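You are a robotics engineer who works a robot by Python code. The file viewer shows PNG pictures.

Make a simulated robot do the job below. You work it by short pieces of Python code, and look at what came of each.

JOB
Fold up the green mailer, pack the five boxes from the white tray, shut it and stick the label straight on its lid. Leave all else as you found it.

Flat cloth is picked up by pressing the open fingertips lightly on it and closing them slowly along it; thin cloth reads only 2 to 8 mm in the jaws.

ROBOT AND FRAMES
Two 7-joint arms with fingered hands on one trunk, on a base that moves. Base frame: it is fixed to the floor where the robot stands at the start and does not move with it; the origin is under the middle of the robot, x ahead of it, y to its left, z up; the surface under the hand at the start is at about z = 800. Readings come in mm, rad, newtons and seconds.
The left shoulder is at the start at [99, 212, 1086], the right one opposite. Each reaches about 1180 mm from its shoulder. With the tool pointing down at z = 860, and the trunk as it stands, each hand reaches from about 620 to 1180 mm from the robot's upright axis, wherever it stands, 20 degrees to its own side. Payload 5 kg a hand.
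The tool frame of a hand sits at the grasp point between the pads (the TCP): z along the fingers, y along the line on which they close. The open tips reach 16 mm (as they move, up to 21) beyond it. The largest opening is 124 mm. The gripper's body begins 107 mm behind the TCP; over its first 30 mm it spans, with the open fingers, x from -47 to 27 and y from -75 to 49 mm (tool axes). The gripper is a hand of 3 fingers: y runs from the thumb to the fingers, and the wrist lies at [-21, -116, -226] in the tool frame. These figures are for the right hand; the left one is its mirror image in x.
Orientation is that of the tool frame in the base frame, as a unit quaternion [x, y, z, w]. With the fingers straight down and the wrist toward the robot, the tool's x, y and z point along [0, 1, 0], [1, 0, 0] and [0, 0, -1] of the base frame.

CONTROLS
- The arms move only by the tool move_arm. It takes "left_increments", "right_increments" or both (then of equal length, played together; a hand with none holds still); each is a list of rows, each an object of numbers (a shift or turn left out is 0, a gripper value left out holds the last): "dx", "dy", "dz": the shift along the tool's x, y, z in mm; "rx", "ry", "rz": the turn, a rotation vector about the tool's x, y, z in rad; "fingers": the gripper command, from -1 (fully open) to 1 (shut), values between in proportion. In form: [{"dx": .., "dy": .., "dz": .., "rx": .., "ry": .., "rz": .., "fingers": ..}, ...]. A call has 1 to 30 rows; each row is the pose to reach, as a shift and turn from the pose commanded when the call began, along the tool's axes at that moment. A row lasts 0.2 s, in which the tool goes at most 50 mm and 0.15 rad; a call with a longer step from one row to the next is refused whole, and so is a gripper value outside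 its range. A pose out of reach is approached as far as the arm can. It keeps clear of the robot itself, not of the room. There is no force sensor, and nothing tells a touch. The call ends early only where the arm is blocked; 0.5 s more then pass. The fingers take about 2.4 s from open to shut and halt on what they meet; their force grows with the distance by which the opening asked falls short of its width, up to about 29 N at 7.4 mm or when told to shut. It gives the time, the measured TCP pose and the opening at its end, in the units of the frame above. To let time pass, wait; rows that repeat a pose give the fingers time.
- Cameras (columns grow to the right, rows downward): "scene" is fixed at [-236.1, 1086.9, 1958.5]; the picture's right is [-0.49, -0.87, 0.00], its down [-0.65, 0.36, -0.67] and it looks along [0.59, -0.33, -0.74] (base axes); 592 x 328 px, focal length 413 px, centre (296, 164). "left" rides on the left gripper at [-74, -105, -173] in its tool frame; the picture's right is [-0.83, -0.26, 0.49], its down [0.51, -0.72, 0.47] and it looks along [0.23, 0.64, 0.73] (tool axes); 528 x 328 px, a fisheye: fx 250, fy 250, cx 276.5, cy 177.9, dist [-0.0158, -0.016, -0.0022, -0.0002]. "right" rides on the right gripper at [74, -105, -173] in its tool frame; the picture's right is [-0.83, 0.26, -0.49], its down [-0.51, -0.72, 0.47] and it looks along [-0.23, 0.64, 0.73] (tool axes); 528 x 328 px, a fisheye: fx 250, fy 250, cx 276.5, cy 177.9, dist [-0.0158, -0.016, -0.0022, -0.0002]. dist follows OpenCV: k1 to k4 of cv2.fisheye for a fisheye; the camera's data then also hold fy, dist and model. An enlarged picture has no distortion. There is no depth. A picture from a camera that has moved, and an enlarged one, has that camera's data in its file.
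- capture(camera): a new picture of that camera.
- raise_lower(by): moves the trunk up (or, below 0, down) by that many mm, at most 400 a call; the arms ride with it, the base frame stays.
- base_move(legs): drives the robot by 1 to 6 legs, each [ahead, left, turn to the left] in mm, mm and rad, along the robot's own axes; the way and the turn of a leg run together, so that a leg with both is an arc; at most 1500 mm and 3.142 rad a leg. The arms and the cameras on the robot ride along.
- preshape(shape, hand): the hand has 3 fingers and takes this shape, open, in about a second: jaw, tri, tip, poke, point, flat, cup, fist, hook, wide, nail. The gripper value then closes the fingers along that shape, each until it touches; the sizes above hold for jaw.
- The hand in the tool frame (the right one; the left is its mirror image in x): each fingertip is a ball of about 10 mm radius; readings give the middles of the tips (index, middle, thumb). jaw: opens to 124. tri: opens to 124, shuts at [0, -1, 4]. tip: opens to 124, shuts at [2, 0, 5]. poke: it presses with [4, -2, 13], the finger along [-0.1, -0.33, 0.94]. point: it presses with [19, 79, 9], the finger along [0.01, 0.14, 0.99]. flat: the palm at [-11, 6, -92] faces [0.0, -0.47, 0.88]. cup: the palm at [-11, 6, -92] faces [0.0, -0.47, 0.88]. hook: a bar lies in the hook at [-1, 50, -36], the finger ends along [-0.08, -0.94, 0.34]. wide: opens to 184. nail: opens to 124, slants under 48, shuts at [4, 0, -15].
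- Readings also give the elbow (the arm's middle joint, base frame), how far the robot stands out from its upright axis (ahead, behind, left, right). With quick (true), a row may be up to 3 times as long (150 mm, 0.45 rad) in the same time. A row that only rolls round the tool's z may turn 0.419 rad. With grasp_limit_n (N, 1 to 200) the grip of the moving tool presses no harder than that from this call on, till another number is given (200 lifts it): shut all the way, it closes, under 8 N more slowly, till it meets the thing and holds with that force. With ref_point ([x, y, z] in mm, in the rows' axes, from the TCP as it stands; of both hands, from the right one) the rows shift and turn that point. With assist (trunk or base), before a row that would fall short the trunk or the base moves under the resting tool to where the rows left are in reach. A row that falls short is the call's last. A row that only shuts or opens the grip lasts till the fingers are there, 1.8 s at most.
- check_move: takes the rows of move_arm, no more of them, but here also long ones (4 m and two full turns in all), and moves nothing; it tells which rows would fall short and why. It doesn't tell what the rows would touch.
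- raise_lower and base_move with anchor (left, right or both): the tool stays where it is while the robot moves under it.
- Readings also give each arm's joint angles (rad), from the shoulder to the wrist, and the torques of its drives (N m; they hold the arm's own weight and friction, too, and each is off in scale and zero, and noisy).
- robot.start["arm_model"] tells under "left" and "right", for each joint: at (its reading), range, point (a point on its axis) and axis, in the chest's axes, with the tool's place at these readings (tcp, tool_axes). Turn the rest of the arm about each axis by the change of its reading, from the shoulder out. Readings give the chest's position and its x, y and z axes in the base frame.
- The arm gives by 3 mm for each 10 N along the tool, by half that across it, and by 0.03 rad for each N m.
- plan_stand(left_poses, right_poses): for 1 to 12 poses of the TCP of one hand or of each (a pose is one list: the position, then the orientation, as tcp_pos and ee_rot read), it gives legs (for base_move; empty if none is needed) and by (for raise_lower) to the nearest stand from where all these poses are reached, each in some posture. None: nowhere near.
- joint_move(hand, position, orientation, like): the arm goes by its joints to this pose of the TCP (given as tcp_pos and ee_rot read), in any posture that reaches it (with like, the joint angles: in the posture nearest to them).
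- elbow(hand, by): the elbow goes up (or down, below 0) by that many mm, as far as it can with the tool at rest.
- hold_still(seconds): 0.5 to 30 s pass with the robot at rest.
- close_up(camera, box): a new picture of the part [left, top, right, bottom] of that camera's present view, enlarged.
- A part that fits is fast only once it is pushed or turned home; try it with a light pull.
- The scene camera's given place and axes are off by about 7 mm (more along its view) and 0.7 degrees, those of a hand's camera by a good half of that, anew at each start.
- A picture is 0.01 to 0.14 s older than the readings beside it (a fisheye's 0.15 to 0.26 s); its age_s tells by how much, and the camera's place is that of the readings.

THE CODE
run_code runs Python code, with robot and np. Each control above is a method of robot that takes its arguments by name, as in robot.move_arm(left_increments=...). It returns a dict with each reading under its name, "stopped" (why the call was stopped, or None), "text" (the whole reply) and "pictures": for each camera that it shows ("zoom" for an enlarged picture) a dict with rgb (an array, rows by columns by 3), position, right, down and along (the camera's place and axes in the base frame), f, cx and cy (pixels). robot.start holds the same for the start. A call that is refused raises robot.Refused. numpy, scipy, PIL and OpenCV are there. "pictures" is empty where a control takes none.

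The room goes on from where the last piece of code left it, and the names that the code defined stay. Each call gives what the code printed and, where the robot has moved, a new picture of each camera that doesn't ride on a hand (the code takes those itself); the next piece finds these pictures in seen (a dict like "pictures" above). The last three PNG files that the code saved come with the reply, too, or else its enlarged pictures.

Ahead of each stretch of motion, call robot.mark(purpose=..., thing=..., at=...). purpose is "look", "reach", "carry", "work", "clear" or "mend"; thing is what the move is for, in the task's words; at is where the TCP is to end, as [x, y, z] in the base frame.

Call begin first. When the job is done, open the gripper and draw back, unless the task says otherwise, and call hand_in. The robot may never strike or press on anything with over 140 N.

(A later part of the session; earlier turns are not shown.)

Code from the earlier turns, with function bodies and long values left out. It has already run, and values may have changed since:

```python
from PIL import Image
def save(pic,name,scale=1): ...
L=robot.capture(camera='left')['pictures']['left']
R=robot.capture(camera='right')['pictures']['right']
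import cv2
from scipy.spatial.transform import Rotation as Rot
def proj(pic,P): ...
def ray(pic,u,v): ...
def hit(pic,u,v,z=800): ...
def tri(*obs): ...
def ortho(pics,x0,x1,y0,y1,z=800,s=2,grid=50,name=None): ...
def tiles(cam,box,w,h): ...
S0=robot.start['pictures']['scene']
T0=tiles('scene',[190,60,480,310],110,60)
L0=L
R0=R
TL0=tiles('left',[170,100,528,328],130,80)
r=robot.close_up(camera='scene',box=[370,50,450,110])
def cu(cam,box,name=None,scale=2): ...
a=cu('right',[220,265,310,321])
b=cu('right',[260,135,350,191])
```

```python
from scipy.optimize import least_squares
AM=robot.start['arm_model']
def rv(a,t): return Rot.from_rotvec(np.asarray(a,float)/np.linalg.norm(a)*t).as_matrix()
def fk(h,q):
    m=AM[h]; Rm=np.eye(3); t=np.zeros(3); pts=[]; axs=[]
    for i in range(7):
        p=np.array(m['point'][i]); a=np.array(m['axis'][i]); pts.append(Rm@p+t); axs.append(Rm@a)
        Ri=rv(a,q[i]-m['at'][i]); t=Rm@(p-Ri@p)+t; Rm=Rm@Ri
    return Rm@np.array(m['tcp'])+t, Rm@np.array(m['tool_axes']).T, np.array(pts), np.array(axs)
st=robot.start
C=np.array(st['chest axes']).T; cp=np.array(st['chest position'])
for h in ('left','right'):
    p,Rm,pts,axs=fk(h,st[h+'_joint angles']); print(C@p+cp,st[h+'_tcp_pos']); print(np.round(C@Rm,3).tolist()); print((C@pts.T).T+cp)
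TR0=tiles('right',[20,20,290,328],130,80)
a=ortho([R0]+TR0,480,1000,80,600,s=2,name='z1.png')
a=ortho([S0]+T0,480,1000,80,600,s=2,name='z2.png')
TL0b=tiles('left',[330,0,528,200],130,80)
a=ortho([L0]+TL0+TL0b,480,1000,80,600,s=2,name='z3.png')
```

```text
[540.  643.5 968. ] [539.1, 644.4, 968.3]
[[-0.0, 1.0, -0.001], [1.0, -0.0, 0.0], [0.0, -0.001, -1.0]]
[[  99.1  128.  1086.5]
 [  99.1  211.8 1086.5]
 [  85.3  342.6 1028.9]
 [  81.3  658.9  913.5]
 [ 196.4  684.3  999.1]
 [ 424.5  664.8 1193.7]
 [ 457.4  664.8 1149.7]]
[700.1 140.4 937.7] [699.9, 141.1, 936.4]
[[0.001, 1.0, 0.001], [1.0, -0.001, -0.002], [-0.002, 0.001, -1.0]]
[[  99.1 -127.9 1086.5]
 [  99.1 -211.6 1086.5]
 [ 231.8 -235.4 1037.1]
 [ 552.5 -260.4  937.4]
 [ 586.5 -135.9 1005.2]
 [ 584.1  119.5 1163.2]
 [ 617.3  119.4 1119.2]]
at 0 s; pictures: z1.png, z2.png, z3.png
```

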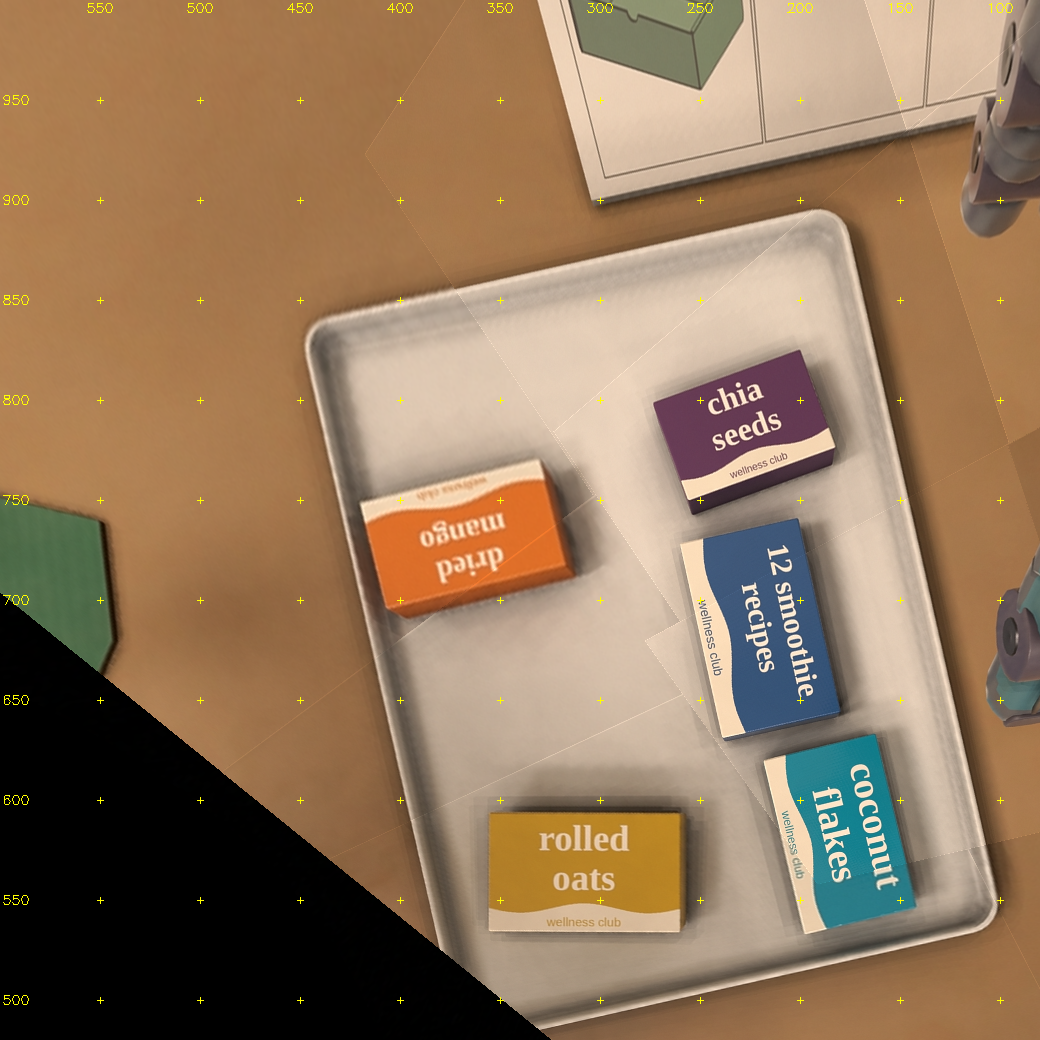

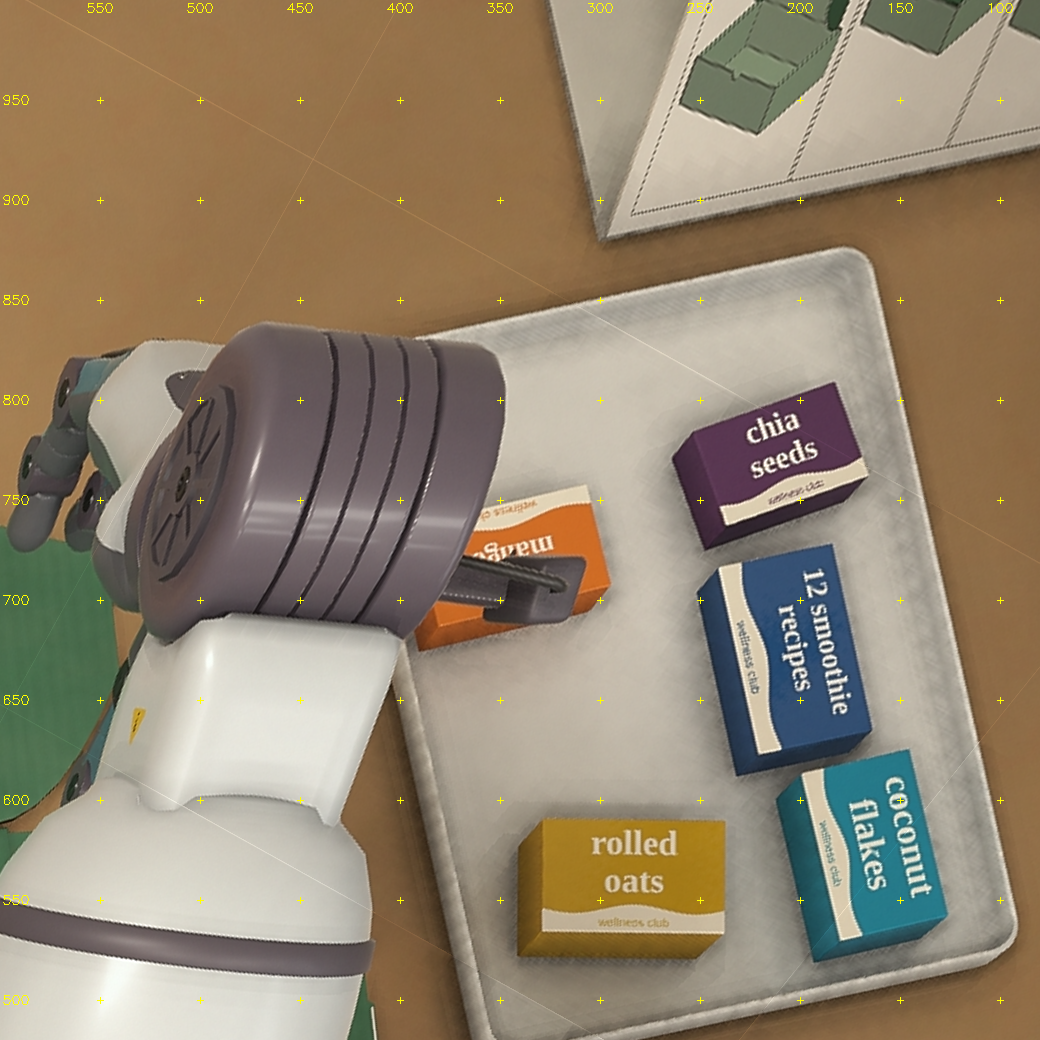

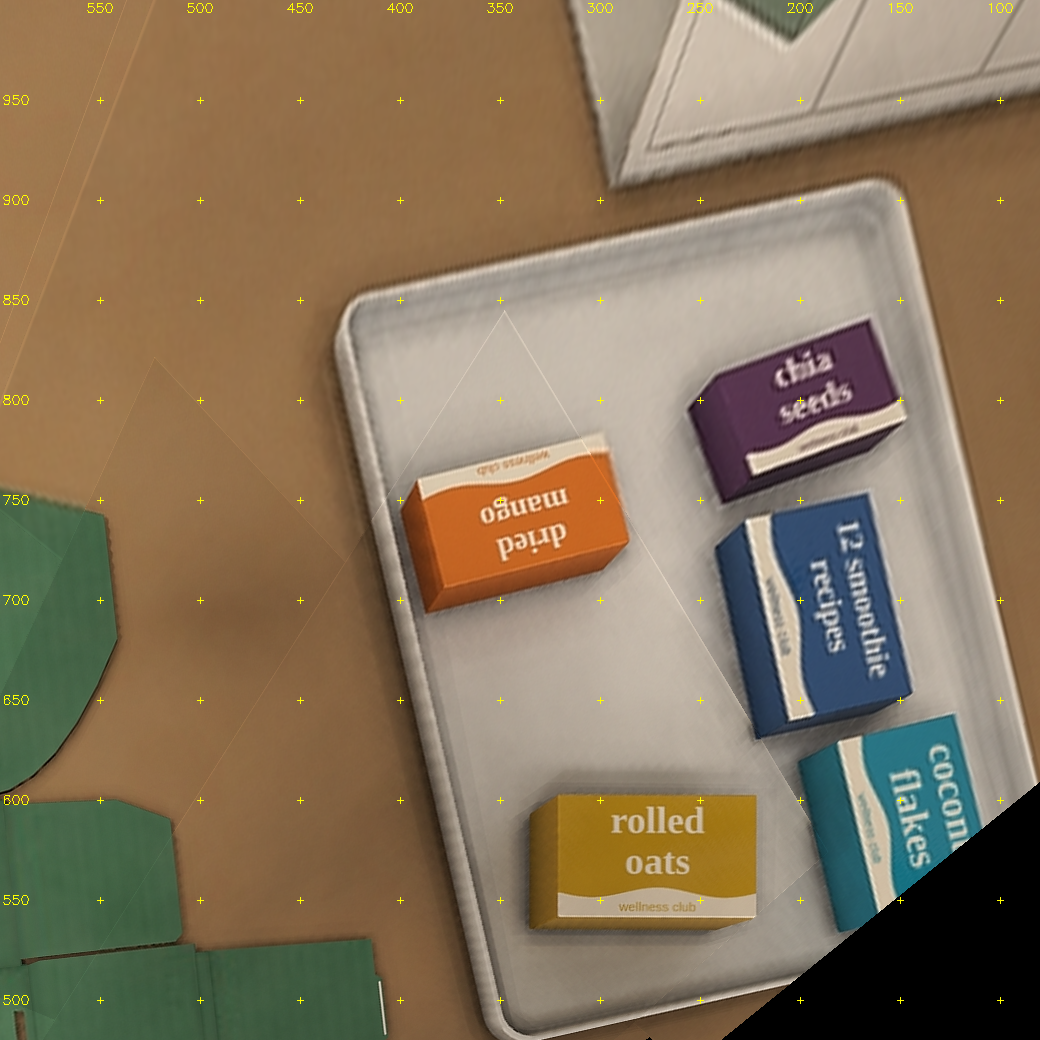

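```python
import copy
def camR(pic):
    M=np.array([pic['right'],pic['down'],pic['along']]).T
    U,_,Vt=np.linalg.svd(M); return U@Vt
CAL={c:np.zeros(6) for c in ('scene','left','right')}
def fix(pic,cam,cal=None):
    d=(cal or CAL)[cam]; M=camR(pic); q=dict(pic)
    q['position']=pic['position']+M@d[:3]; M=M@Rot.from_rotvec(d[3:]).as_matrix()
    q['right'],q['down'],q['along']=M[:,0],M[:,1],M[:,2]; return q
OBS=[]  # (name, cam, pic, unit ray in camera axes)
def add_o(name,cam,pic,c,r_,x1,y1,s,z=800,cal=None):
    p=pic if cal is None else fix(pic,cam,cal)
    P=np.array([x1-r_/s,y1-c/s,z]); d=P-p['position']; d=camR(p).T@d; OBS.append((name,cam,{k:v for k,v in pic.items() if k!='rgb'},d/np.linalg.norm(d)))
def add_p(name,cam,pic,u,v):
    d=camR(pic).T@ray(pic,u,v); OBS.append((name,cam,{k:v for k,v in pic.items() if k!='rgb'},d/np.linalg.norm(d)))
D={'right':(R0,dict(chia=[(654,403),(800,350),(835,447),(688,501)],rec=[(681,545),(798,519),(840,712),(723,738)],coco=[(764,761),(875,735),(915,906),(805,933)],oats=[(489,813),(680,812),(680,931),(489,931)],mango=[(361,502),(541,460),(566,566),(386,609)],f_dust=[(104,521),(117,640)])),
'scene':(S0,dict(chia=[(692,432),(835,382),(868,475),(725,526)],rec=[(719,568),(832,544),(871,730),(759,755)],coco=[(802,773),(908,750),(947,917),(840,940)],oats=[(543,819),(724,821),(724,932),(542,931)],mango=[None,(586,485),(610,585),None])),
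'left':(L0,dict(chia=[(717,372),(869,318),(905,418),(751,476)],rec=[(746,517),(869,492),(912,693),(790,721)],coco=[(838,741),(953,715)],oats=[(558,795),(756,795),(756,917),(558,917)],mango=[(417,478),(603,434),(629,541),(443,586)],f_dust=[(105,516),(117,639)]))}
for cam,(pic,dd) in D.items():
    for n,l in dd.items():
        for i,p in enumerate(l):
            if p: add_o(n+str(i),cam,pic,p[0],p[1],1000,600,2)
for i,(a,b) in enumerate([((899,173),(587,330)),((928,448),(619,628)),((386,536),(31,730)),((529,625),(188,826)),((1271,831),(996,1045)),((1268,752),(990,958)),((1272,795),(995,1005))]):
    add_o('f_a%d'%i,'scene',S0,*a,850,1150,1.7); add_o('f_a%d'%i,'left',L0,*b,950,950,1.8)
KNOWN={}
def BA(verbose=True):
    global CAL,PTS,ZF
    names=sorted({o[0] for o in OBS}-set(KNOWN)); cams=['scene','left','right']
    Ms=[camR(o[2]) for o in OBS]
    def unpack(x): return {c:x[6*i:6*i+6] for i,c in enumerate(cams)},x[18]
    def solve(cal,zf):
        rays={}
        for o,M in zip(OBS,Ms):
            d=cal[o[1]]; rays.setdefault(o[0],[]).append((o[2]['position']+M@d[:3],M@(Rot.from_rotvec(d[3:]).as_matrix()@o[3])))
        res=[];pts={}
        for n,l in rays.items():
            if n in KNOWN: p,sg=KNOWN[n]
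            else:
                sg=0.7
                A=sum(np.eye(3)-np.outer(d,d) for c,d in l); b=sum((np.eye(3)-np.outer(d,d))@c for c,d in l)
                if n.startswith('f_'): A=A+np.diag([0,0,1.]); b=b+np.array([0,0,zf])
                p=np.linalg.solve(A+1e-9*np.eye(3),b)
                if n.startswith('f_'): res.append([(p[2]-zf)/sg])
            pts[n]=p
            for c,d in l: res.append(np.cross(p-c,d)/sg)
        return np.concatenate(res),pts
    sig=np.array([5,5,8,.009,.009,.009]+[3,3,4,.005,.005,.005]*2)
    def f(x):
        cal,zf=unpack(x); return np.concatenate([solve(cal,zf)[0],x[:18]/sig,[(zf-803)/4]])
    x0=np.concatenate([CAL[c] for c in cams]+[[803]])
    s=least_squares(f,x0,x_scale=np.append(sig,3),loss='soft_l1',f_scale=2)
    CAL,ZF=unpack(s.x); r_,PTS=solve(CAL,ZF)
    if verbose:
        print('rms',np.sqrt(np.mean(r_**2)),'zf',ZF,'sd',np.sqrt(np.linalg.inv(s.jac.T@s.jac)[18,18]))
        for c in cams: print(c,CAL[c][:3],np.degrees(CAL[c][3:]).round(2).tolist())
BA()
for n in sorted(PTS): print(n,PTS[n])
```

```text
rms 0.21156756353230316 zf 802.6471488573945 sd 2.9785195161460143
scene [ 0.4 -0.5  1.2] [0.33, -0.42, -0.15]
left [0.7 1.7 6.9] [0.04, -0.18, 0.22]
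right [ 2.2 -0.8 -6.4] [-0.03, 0.01, -0.05]
chia0 [786.5 270.3 819.8]
chia1 [811.3 200.4 820.1]
chia2 [765.5 183.7 819.7]
chia3 [739.7 254.  819.4]
coco0 [615.3 217.7 822.2]
coco1 [627.5 164.9 821.6]
coco2 [545.9 145.2 820.6]
coco3 [533.4 198.1 821.4]
f_a0 [763.  625.8 802.4]
f_a1 [600.4 608.3 802.6]
f_a2 [546.  927.8 802.8]
f_a3 [493.9 842.9 802.6]
f_a4 [374.8 405.5 802.8]
f_a5 [421.5 407.9 802.7]
f_a6 [396.1 405.4 802.7]
f_dust0 [737.7 551.  802.7]
f_dust1 [677.8 545.  802.5]
mango0 [737.9 408.9 821.5]
mango1 [758.1 323.6 821.2]
mango2 [708.2 311.9 821.4]
mango3 [687.4 397.2 821.7]
oats0 [590.3 346.8 824.4]
oats1 [590.5 257.  823.7]
oats2 [534.9 257.2 824.1]
oats3 [534.9 347.  824.3]
rec0 [718.8 257.4 820.2]
rec1 [730.7 201.5 820.4]
rec2 [638.8 181.4 819.7]
rec3 [626.2 237.1 819.8]
at 0 s; pictures: none, as the robot has not moved
```

```python
def orthoB(pics,O,ang,x0,x1,y0,y1,z,s=2,grid=50,name=None):
    Rz=rv([0,0,1],ang); out=[]
    for p in (pics if isinstance(pics,list) else [pics]):
        q=dict(p); q['position']=Rz.T@(p['position']-np.array([O[0],O[1],0]))
        for k in ('right','down','along'): q[k]=Rz.T@p[k]
        out.append(q)
    return ortho(out,x0,x1,y0,y1,z,s,grid,name)
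O=np.array([421,706]);ang=np.radians(5.6)
orthoB([fix(p,'scene') for p in [S0]+T0],O,ang,-190,430,-20,320,802.6,s=2.5,name='z1.png')
orthoB([fix(p,'left') for p in [L0]+TL0],O,ang,-190,430,-320,20,802.6,s=2.5,name='z2.png');
```

```text
at 0 s; pictures: z1.png, z2.png
```

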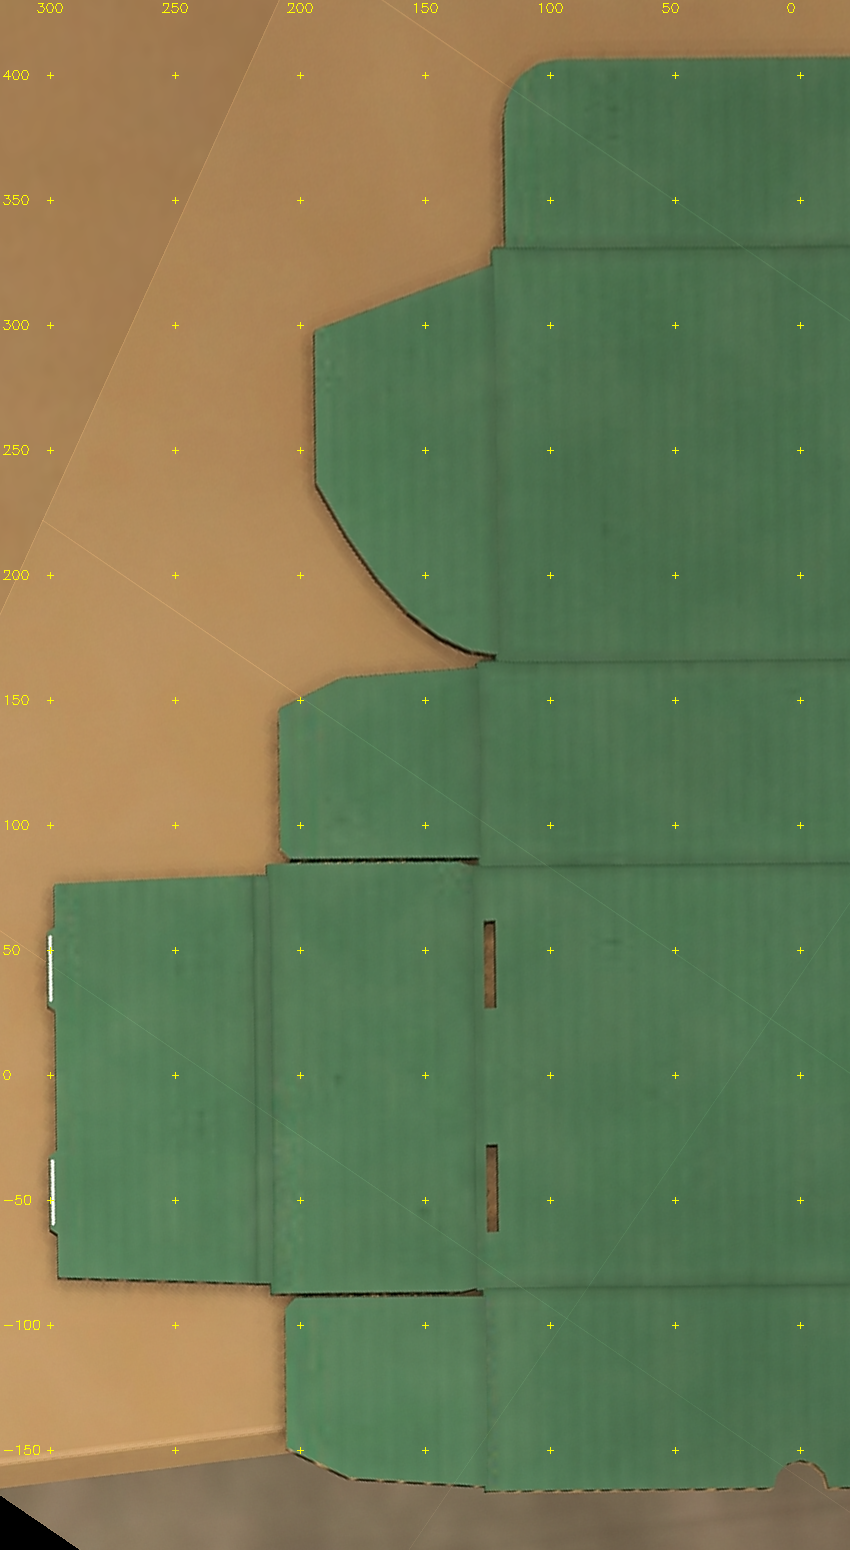

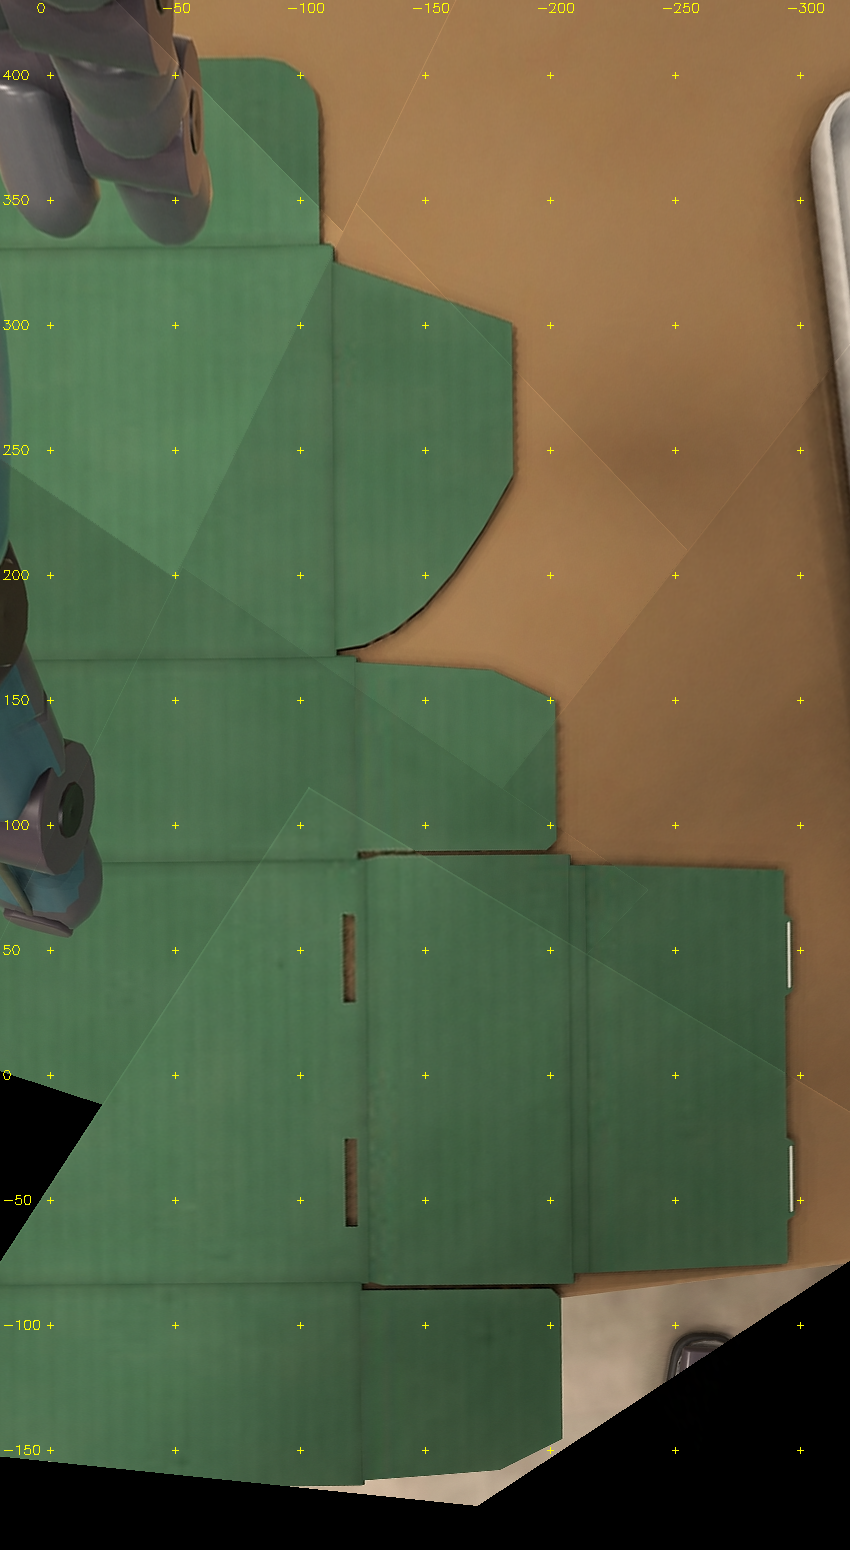

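```python
ST={'r':robot.start}
CMD={}
def upd(r):
    ST['r']=r; return r
def meas(h,r=None):
    r=r or ST['r']; return np.array(r[h+'_tcp_pos'],float),Rot.from_quat(r[h+'_ee_rot']).as_matrix()
def sync(*hs):
    for h in hs or ('left','right'): CMD[h]=meas(h)
def show(r=None,hs=('left','right')):
    r=r or ST['r']; print('t',r['time_s'],'stopped',r['stopped'])
    for h in hs: print(h,r[h+'_tcp_pos'],r[h+'_ee_rot'],'open',r[h+'_opening'],r[h+'_shape'],'q',np.round(r[h+'_joint angles'],2).tolist(),'elbow',r[h+'_elbow'])
robot.mark(purpose='reach',thing='green mailer',at=[539,644,968])
r=upd(robot.raise_lower(by=150,anchor='both')); print(r['text'])
```

```text
time_s: 2.9
left_tcp_pos: [539.9, 643.2, 967.4]
left_ee_rot: [0.707, 0.707, 0.0, -0.002]
left_opening: 123.6
left_shape: jaw
left_fingertips: [[-8.3, 71.0, 3.7], [16.2, 71.4, 4.7], [0.3, -72.5, 2.6]]
left_joint angles: [0.248, 0.963, 0.705, 1.957, 1.124, -1.475, -0.035]
left_joint torques: [13.55, 33.14, 14.79, 7.76, 0.14, 1.19, -0.19]
left_elbow: [40.3, 618.3, 976.8]
right_tcp_pos: [699.8, 140.6, 935.9]
right_ee_rot: [0.707, 0.708, 0.0, 0.0]
right_opening: 123.7
right_shape: jaw
right_fingertips: [[9.6, 70.6, 3.9], [-15.6, 71.8, 4.9], [0.4, -71.8, 2.2]]
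right_joint angles: [1.576, 0.237, -1.187, 1.848, 0.51, -1.777, 1.258]
right_joint torques: [42.66, -6.37, 16.92, 4.26, -1.24, 0.65, 0.7]
right_elbow: [496.9, -292.6, 1023.2]
trunk travel left (down, up): [-425.0, 138.0]
robot x, y, heading: [-3.5, -2.9, -0.001]
stands out: [795.0, 262.0, 735.0, 369.0]
chest position: [55.6, 0.5, 1238.3]
chest axes: [[0.8838, 0.0, -0.4679], [0.0, 1.0, 0.0001], [0.4679, 0.0, 0.8838]]
at 3 s; pictures: scene
```

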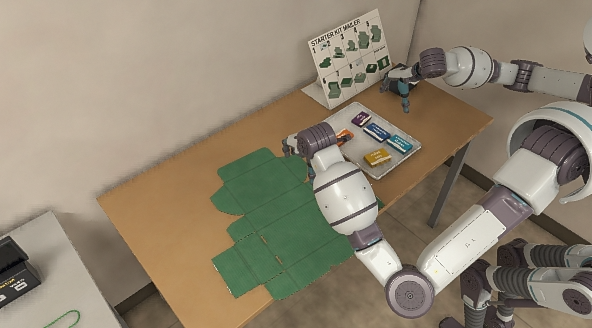

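```python
r=upd(robot.base_move(legs=[[-115,650,0.105]],anchor='both')); print(r['text']); sync()
```

```text
time_s: 16.5
left_tcp_pos: [535.0, 643.7, 969.2]
left_ee_rot: [0.703, 0.711, 0.0, 0.001]
left_opening: 123.6
left_shape: jaw
left_fingertips: [[-8.3, 71.0, 3.7], [16.2, 71.4, 4.7], [0.3, -72.5, 2.6]]
left_joint angles: [1.325, 0.237, -0.836, 1.998, 0.368, -1.887, 0.873]
left_joint torques: [38.08, -4.79, 11.38, 8.67, -1.04, 0.86, -0.23]
left_elbow: [249.7, 983.8, 939.9]
right_tcp_pos: [698.8, 143.0, 938.1]
right_ee_rot: [0.703, 0.711, 0.001, 0.0]
right_opening: 123.7
right_shape: jaw
right_fingertips: [[9.6, 70.6, 3.9], [-15.6, 71.8, 4.9], [0.4, -71.8, 2.2]]
right_joint angles: [1.379, 1.223, -0.829, 1.52, 1.134, -1.038, 0.361]
right_joint torques: [30.91, 19.03, 19.01, 1.88, -0.01, 1.69, 0.7]
right_elbow: [154.9, 14.6, 1135.8]
trunk travel left (down, up): [-427.0, 136.0]
robot x, y, heading: [-152.4, 634.6, 0.119]
stands out: [886.0, 261.0, 381.0, 734.0]
chest position: [-99.2, 642.6, 1241.7]
chest axes: [[0.8795, 0.1022, -0.4648], [-0.1153, 0.9933, 0.0003], [0.4617, 0.0533, 0.8854]]
at 16 s; pictures: scene
```

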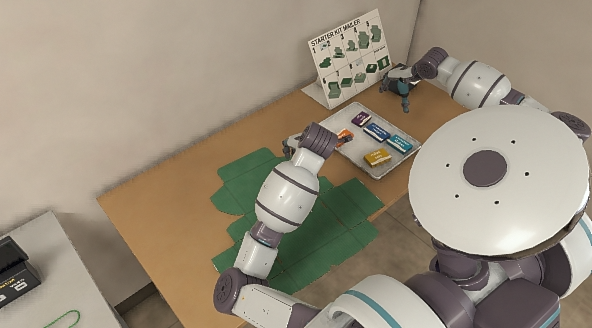

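```python
from scipy.spatial.transform import Slerp
from scipy.interpolate import PchipInterpolator
rad=np.radians
BX={'O':np.array([421.2,708.0,799.7]),'a':rad(6.05)}
def RB(): return rv([0,0,1],BX['a'])
def W(X,Y,Z): return BX['O']+RB()@np.array([X,Y,Z],float)
def Bc(p): return RB().T@(np.asarray(p,float)-BX['O'])
R00=np.array([[0,1,0],[1,0,0],[0,0,-1.]])
def ori(yaw=0,tilt=0,lean=0):
    # yaw: heading of tool y; tilt>0: fingers point toward tool y; lean>0: fingers point to the left of the heading
    return RB()@rv([0,0,1],rad(yaw))@rv([1,0,0],rad(lean))@rv([0,1,0],-rad(tilt))@R00
def fo(op): return float(np.clip(1-op/62.,-1,1))
def at(P,Rm,pt=(0,0,0),f=None):  # pose that puts the tool point pt on the box-frame point P
    return (W(*P)-Rm@np.array(pt,float),Rm,f)
GR={'left':-1.0,'right':-1.0}
def dense(h,wps,v=35,w=0.13,smooth=True):
    ps=[CMD[h][0]]+[x[0] for x in wps]; Rs=[CMD[h][1]]+[x[1] for x in wps]; fs=[GR[h]]
    for x in wps: fs.append(fs[-1] if len(x)<3 or x[2] is None else x[2])
    t=[0]
    for i in range(len(wps)):
        vv=wps[i][3] if len(wps[i])>3 else v
        t.append(t[-1]+max(np.linalg.norm(ps[i+1]-ps[i])/vv,Rot.from_matrix(Rs[i].T@Rs[i+1]).magnitude()/w,abs(fs[i+1]-fs[i])/0.2,1e-3))
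    t=np.array(t); ps=np.array(ps)
    P=PchipInterpolator(t,ps) if smooth and len(t)>2 else (lambda s:np.array([np.interp(s,t,ps[:,k]) for k in range(3)]).T)
    S=Slerp(t,Rot.from_matrix(np.array(Rs)))
    def g(n):
        s=np.minimum(np.linspace(0,t[-1],n+1)[1:],t[-1]); return [(p,m,float(f)) for p,m,f in zip(P(s),S(s).as_matrix(),np.interp(s,t,fs))]
    n=max(1,int(np.ceil(t[-1]-1e-6)))
    while True:
        q=[(CMD[h][0],CMD[h][1],0)]+g(n)
        if max(np.linalg.norm(q[i+1][0]-q[i][0]) for i in range(n))<49 and max(Rot.from_matrix(q[i][1].T@q[i+1][1]).magnitude() for i in range(n))<0.149: break
        n+=1
    return n,g
def rows(base,poses):
    p0,M0=base; out=[]
    for p,M,f in poses:
        d=M0.T@(p-p0); w=Rot.from_matrix(M0.T@M).as_rotvec()
        o=dict(dx=d[0],dy=d[1],dz=d[2],rx=w[0],ry=w[1],rz=w[2]); o={k:float(x) for k,x in o.items()}
        if f is not None: o['fingers']=float(np.clip(f,-1,1))
        out.append(o)
    return out
def plan(left=None,right=None,**k):
    gs={h:dense(h,w,**k) for h,w in (('left',left),('right',right)) if w}
    n=max(x[0] for x in gs.values()); return {h:x[1](n) for h,x in gs.items()},n
def chk(left=None,right=None,**k):
    kw={}
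    ps,n=plan(left,right,**k)
    idx=np.unique(np.round(np.linspace(0,n-1,min(n,30))).astype(int))
    for h in ps: kw[h+'_increments']=rows(CMD[h],[ps[h][i] for i in idx])
    r=robot.check_move(**kw); print(n,'rows:',r['text']); return r
def go(left=None,right=None,extra={},quiet=False,**k):
    ps,n=plan(left,right,**k); m=int(np.ceil(n/30)); cuts=np.round(np.linspace(0,n,m+1)).astype(int)
    for a,b in zip(cuts[:-1],cuts[1:]):
        kw={h+'_increments':rows(CMD[h],ps[h][a:b]) for h in ps}
        r=upd(robot.move_arm(**kw,**extra))
        for h in ps: CMD[h]=ps[h][b-1][:2]; GR[h]=ps[h][b-1][2]
        if r['stopped']:
            print('STOPPED',r['text']); sync(*ps); return r
    if not quiet: rep()
    return r
def rep():
    r=ST['r']; print('t',r['time_s'])
    for h in ('left','right'):
        p,M=meas(h); print(h,'B',Bc(p),'err',RB().T@(p-CMD[h][0]),(RB().T@Rot.from_matrix(M@CMD[h][1].T).as_rotvec()*57.3),'open',r[h+'_opening'],'q',np.round(r[h+'_joint angles'],2).tolist(),'elb',Bc(r[h+'_elbow']).round(0))
def tips(h,r=None):
    r=r or ST['r']; p,M=meas(h,r); return np.array([Bc(p+M@np.array(t)) for t in r[h+'_fingertips']])
rep()
HOLD=ori(-70,25)
chk(left=[at((-55,95,90),HOLD,(0,-11,4),1),at((-55,95,12),HOLD,(0,-11,4),1)])
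chk(right=[at((330,-200,130),ori(0,-10),f=fo(40)),at((395,-50,25),ori(0,-18),f=fo(40))]);
```

```text
t 16.5
left B [106.4 -75.9 169.5] err [0. 0. 0.] [0. 0. 0.] open 123.6 q [1.32, 0.24, -0.84, 2.0, 0.37, -1.89, 0.87] elb [-141.  292.  140.]
right B [ 216.5 -591.1  138.4] err [0. 0. 0.] [0. 0. 0.] open 123.7 q [1.38, 1.22, -0.83, 1.52, 1.13, -1.04, 0.36] elb [-338. -661.  336.]
13 rows: every row is in reach
left fingertips at the last pose, as now bent (base frame): [[380.0, 726.0, 846.0], [403.0, 737.0, 845.0], [331.0, 847.0, 787.0]]
18 rows: every row is in reach
right fingertips at the last pose, as now bent (base frame): [[886.0, 716.0, 798.0], [890.0, 691.0, 796.0], [753.0, 693.0, 844.0]]
at 16 s; pictures: scene
```

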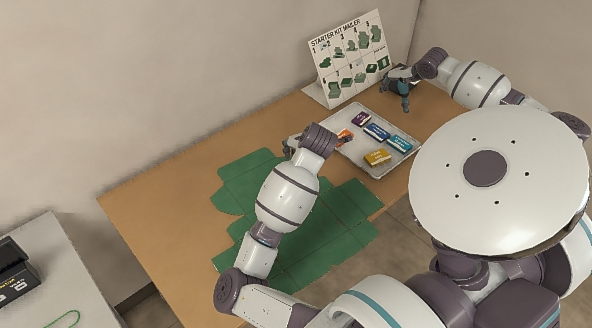

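```python
robot.mark(purpose='reach',thing='green mailer',at=list(W(380,-50,90)))
r=upd(robot.preshape(shape='nail',hand='right')); print(r['right_fingertips'],r['right_opening'])
go(left=[at((-55,95,90),HOLD,(0,-11,4),1)],right=[at((300,-300,140),ori(0,-6),f=fo(70)),at((395,-50,90),ori(0,-18),f=fo(40))])
print(ST['r']['right_fingertips'],ST['r']['left_fingertips'])
def snap(name='z1.png',cams=('left','right'),scale=2):
    ps={c:robot.capture(camera=c)['pictures'][c] for c in cams}
    Image.fromarray(np.vstack([ps[c]['rgb'] for c in cams])).resize((528*scale,328*scale*len(cams)),Image.LANCZOS).save(name); return ps
P1=snap()
```

```text
[[-0.5, 66.9, 4.4], [-12.9, -4.2, -50.8], [0.4, -71.8, 2.2]] 119.4
t 22.1
left B [-53.2  89.9  95.6] err [-1.1  2.7 -2.7] [0.1 0.1 0.2] open 0.0 q [0.8, 1.04, -0.58, 2.28, 1.49, -0.73, -0.49] elb [-404.  604.  196.]
right B [400.  -48.8  88. ] err [ 5.   1.2 -2. ] [ 0.  -0.2 -0.1] open 39.7 q [1.77, 0.16, -1.06, 0.76, 0.88, -1.38, 0.52] elb [ -40. -261.  315.]
[[4.2, 29.8, -15.2], [-13.2, -3.4, -55.6], [2.8, -31.0, -16.6]] [[-6.7, 5.7, 5.1], [15.3, 2.2, 3.3], [1.1, -4.8, 1.6]]
at 22 s; pictures: scene, z1.png
```

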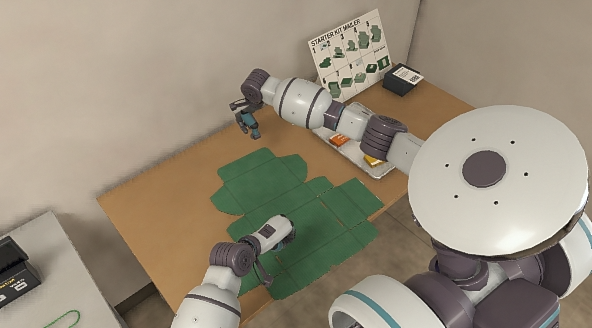

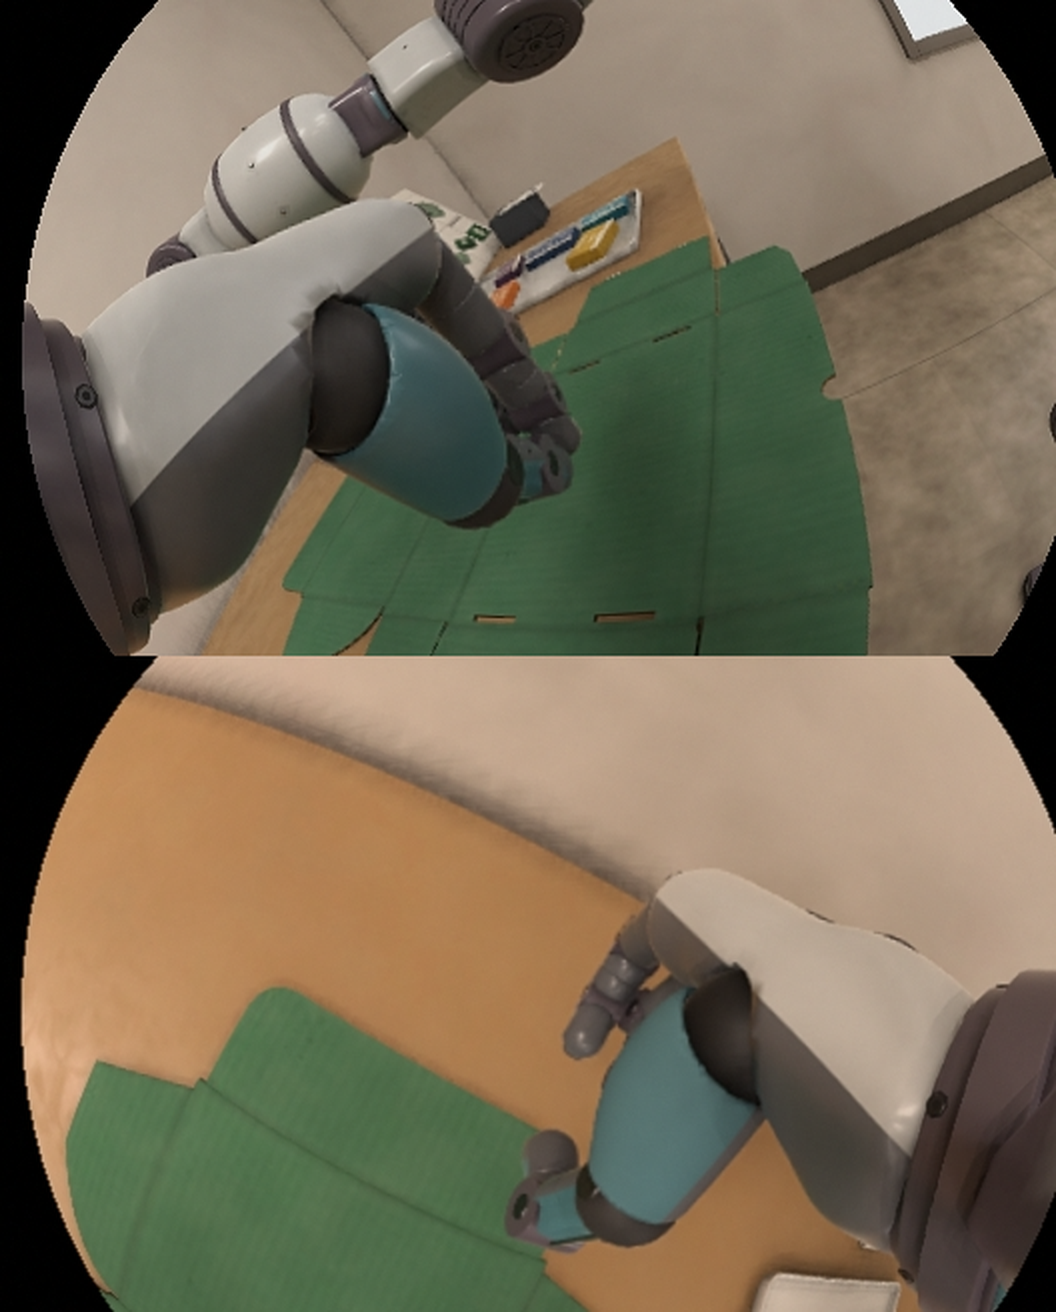

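```python
sync()
a=cu('right',[250,160,340,216]); b=cu('right',[235,255,325,311]); NA,NB=a,b
Image.fromarray(np.vstack([a['rgb'],b['rgb']])).resize((1056,1312),Image.LANCZOS).save('z1.png')
NS=cu('scene',[200,92,300,148],'z2.png')
def rawO(pics,x0,x1,y0,y1,s,cam,name=None,z=802.6):
    return orthoB([fix(p,cam) for p in pics],BX['O'],BX['a'],x0,x1,y0,y1,z,s=s,name=name)
TR1=tiles('right',[20,150,300,328],110,68); TL1=tiles('left',[130,100,450,328],110,68)
a=rawO([P1['right']]+TR1,230,430,-150,220,3,'right'); b=rawO([P1['left']]+TL1,-180,100,-220,150,3,'left')
Image.fromarray(np.vstack([a,b])).save('z3.png'); print(a.shape)
```

```text
(600, 1110, 3)
at 22 s; pictures: z1.png, z2.png, z3.png
```

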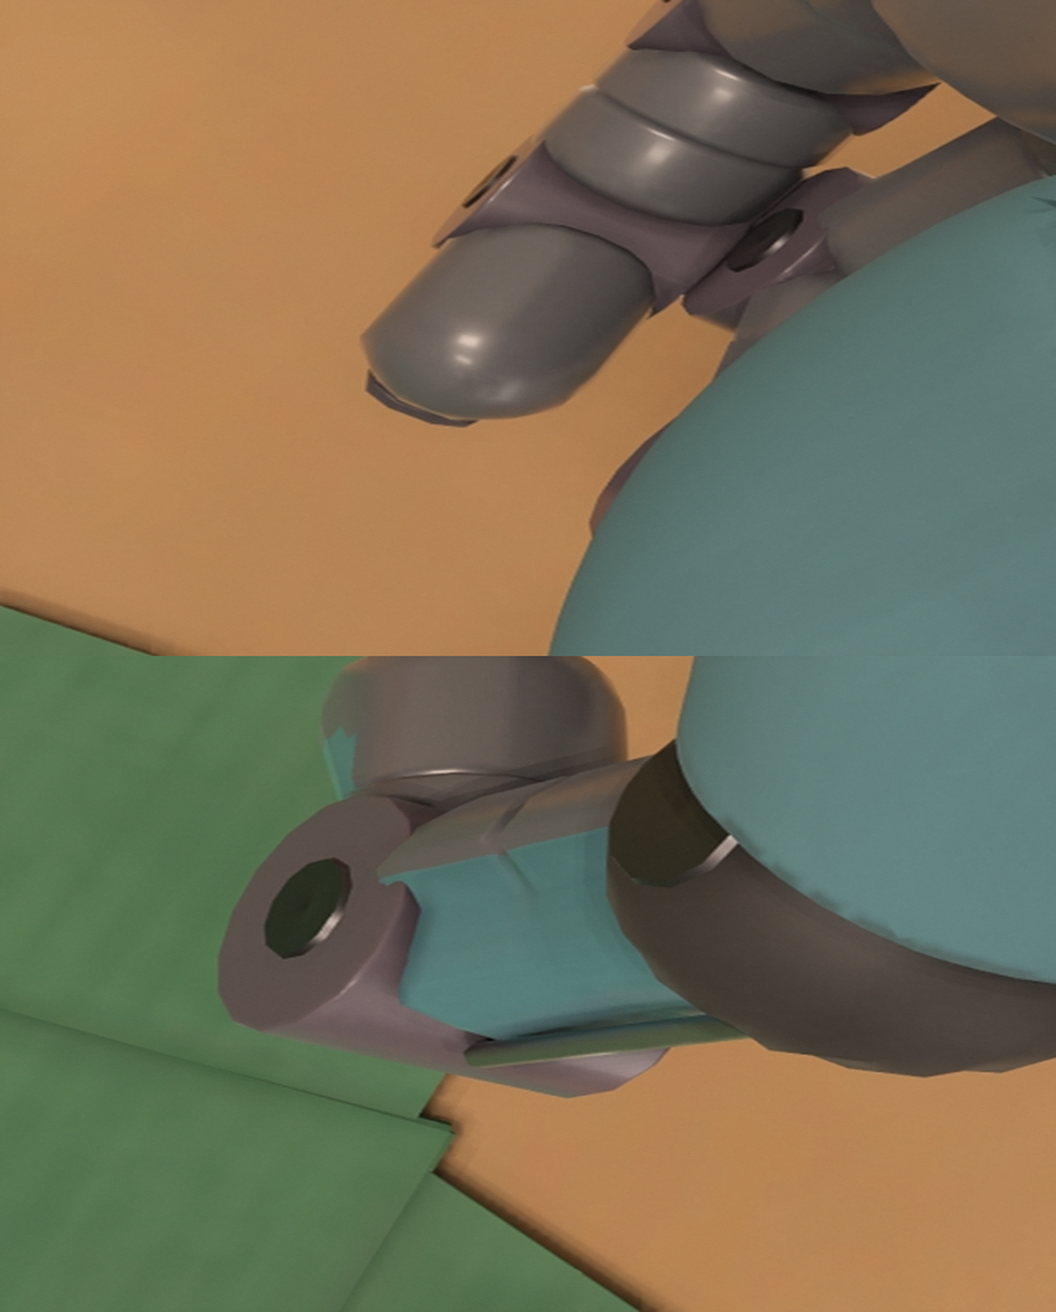

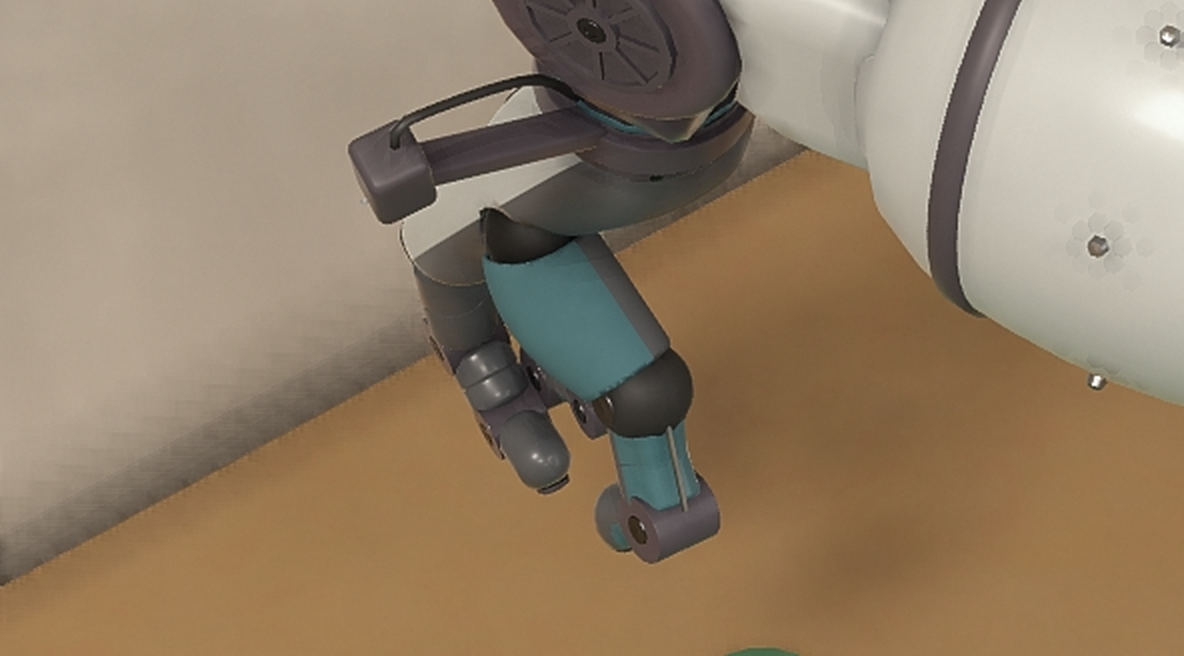

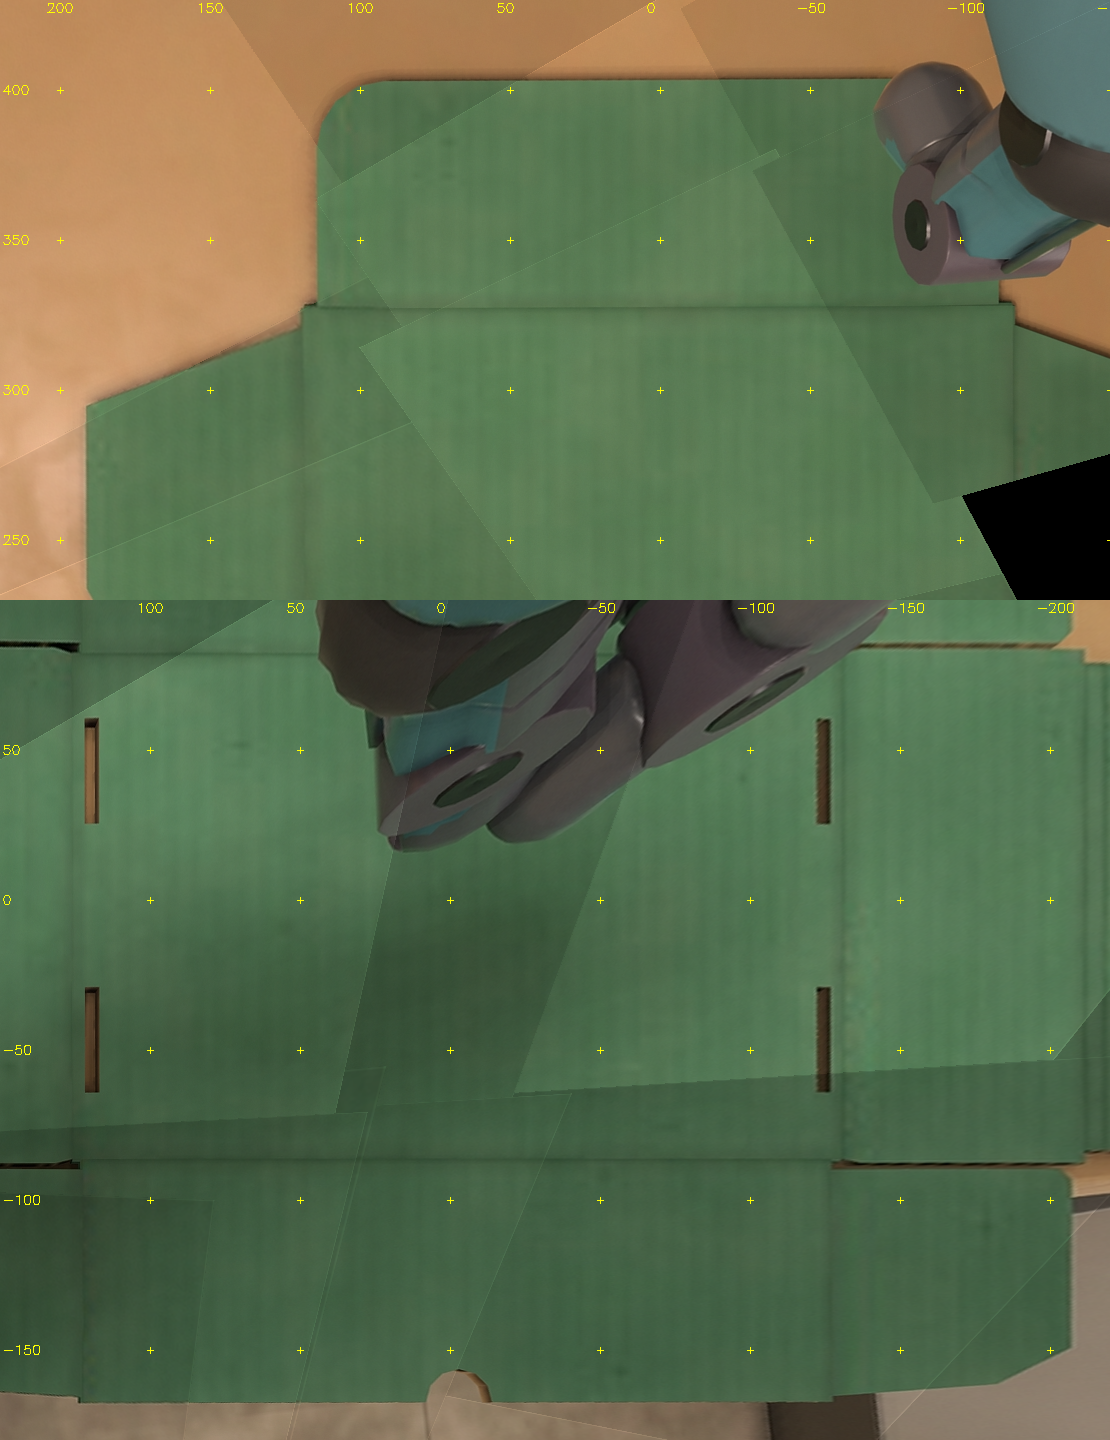

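```python
def add_b(name,cam,pic,c,r_,x1,y1,s,O,a,z=802.6):
    P=np.array([O[0],O[1],0])+rv([0,0,1],a)@np.array([x1-r_/s,y1-c/s,z]); p=fix(pic,cam); d=camR(p).T@(P-p['position'])
    OBS.append((name,cam,{k:v for k,v in pic.items() if k!='rgb'},d/np.linalg.norm(d)))
for n,p in dict(f_a0=(1014,303),f_lidL=(302,305),f_dustL=(87,406)).items(): add_b(n,'right',P1['right'],*p,430,220,3,BX['O'],BX['a'])
for n,p in dict(f_lidL=(502,212),f_dustL=(387,280)).items(): add_o(n,'scene',S0,*p,850,1150,1.7)
for n,p in dict(f_sLB=(91.5,170.5),f_sLF=(91.5,439.5),f_sRB=(823.5,171),f_sRF=(823.5,440),f_FL=(79,802),f_FR=(833,801)).items(): add_b(n,'left',P1['left'],*p,100,150,3,BX['O'],BX['a'])
for n,p in dict(f_sLB=(490,964),f_sLF=(492,1188),f_FL=(485,1490)).items(): add_b(n,'scene',S0,*p,430,320,2.5,O,ang)
for n,p in dict(f_sRB=(349,958),f_sRF=(351,1182),f_FR=(364,1484)).items(): add_b(n,'left',L0,*p,430,20,2.5,O,ang)
add_p('nailL','right',NA,367/2,390/2); add_p('nailL','scene',NS,544/2,493/2)
add_p('nailR','right',NA,470/2,426/2); add_p('nailR','scene',NS,568/2,482/2)
BA()
for n in sorted(PTS):
    if n.startswith('f_'): print(n,Bc(PTS[n]))
p,M=meas('right')
for n in ('nailL','nailR'): print(n,M.T@(PTS[n]-p))
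def dots(pic,cam,Ps,scale=2,rads=None):
    q=fix(pic,cam); im=cv2.resize(np.ascontiguousarray(pic['rgb']),None,fx=scale,fy=scale,interpolation=cv2.INTER_CUBIC)
    for i,P in enumerate(Ps):
        u=(proj(q,P)+0.5)*scale-0.5; cv2.drawMarker(im,(int(u[0]),int(u[1])),(255,0,0),cv2.MARKER_CROSS,9,1)
        if rads: cv2.circle(im,(int(u[0]),int(u[1])),int(rads*scale*q['f']/np.linalg.norm(P-q['position'])),(255,255,0),1)
    return im
ft=[p+M@np.array(t) for t in ST['r']['right_fingertips']]
Image.fromarray(np.vstack([dots(NA,'right',ft,2,10),dots(NB,'right',ft,2,10)])).save('z1.png'); Image.fromarray(dots(NS,'scene',ft,2,10)).save('z2.png')
```

```text
rms 0.8065237632637038 zf 801.8522809794185 sd 2.0338831186424353
scene [ 0.5 -1.5 -6.3] [0.23, -0.4, -0.46]
left [2.1 2.1 4.1] [-0.1, -0.31, 0.06]
right [ 5.1  1.8 -6.6] [0.16, -0.09, 0.12]
f_FL [-169.7  125.2    2.1]
f_FR [-168.4 -127.9    2. ]
f_a0 [ 329.  -118.1    2.7]
f_a1 [ 165.8 -118.1    2. ]
f_a2 [143.7 207.    2.3]
f_a3 [ 83.1 127.5   2. ]
f_a4 [ -80.3 -298.3    2.4]
f_a5 [ -33.3 -300.6    2.3]
f_a6 [ -59.  -300.5    2.3]
f_dust0 [ 298.2 -189.5    2.3]
f_dust1 [ 237.5 -189.3    2.1]
f_dustL [294.3 190.9   1.8]
f_lidL [328.3 118.8   1.8]
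f_sLB [ 41.3 122.3   2.2]
f_sLF [-48.5 121.8   2.2]
f_sRB [  42.8 -122.8    2.1]
f_sRF [ -47.3 -123.3    2.1]
nailL [-0.3 64.  13.1]
nailR [-12.9  71.8  17.7]
at 22 s; pictures: z2.png
```

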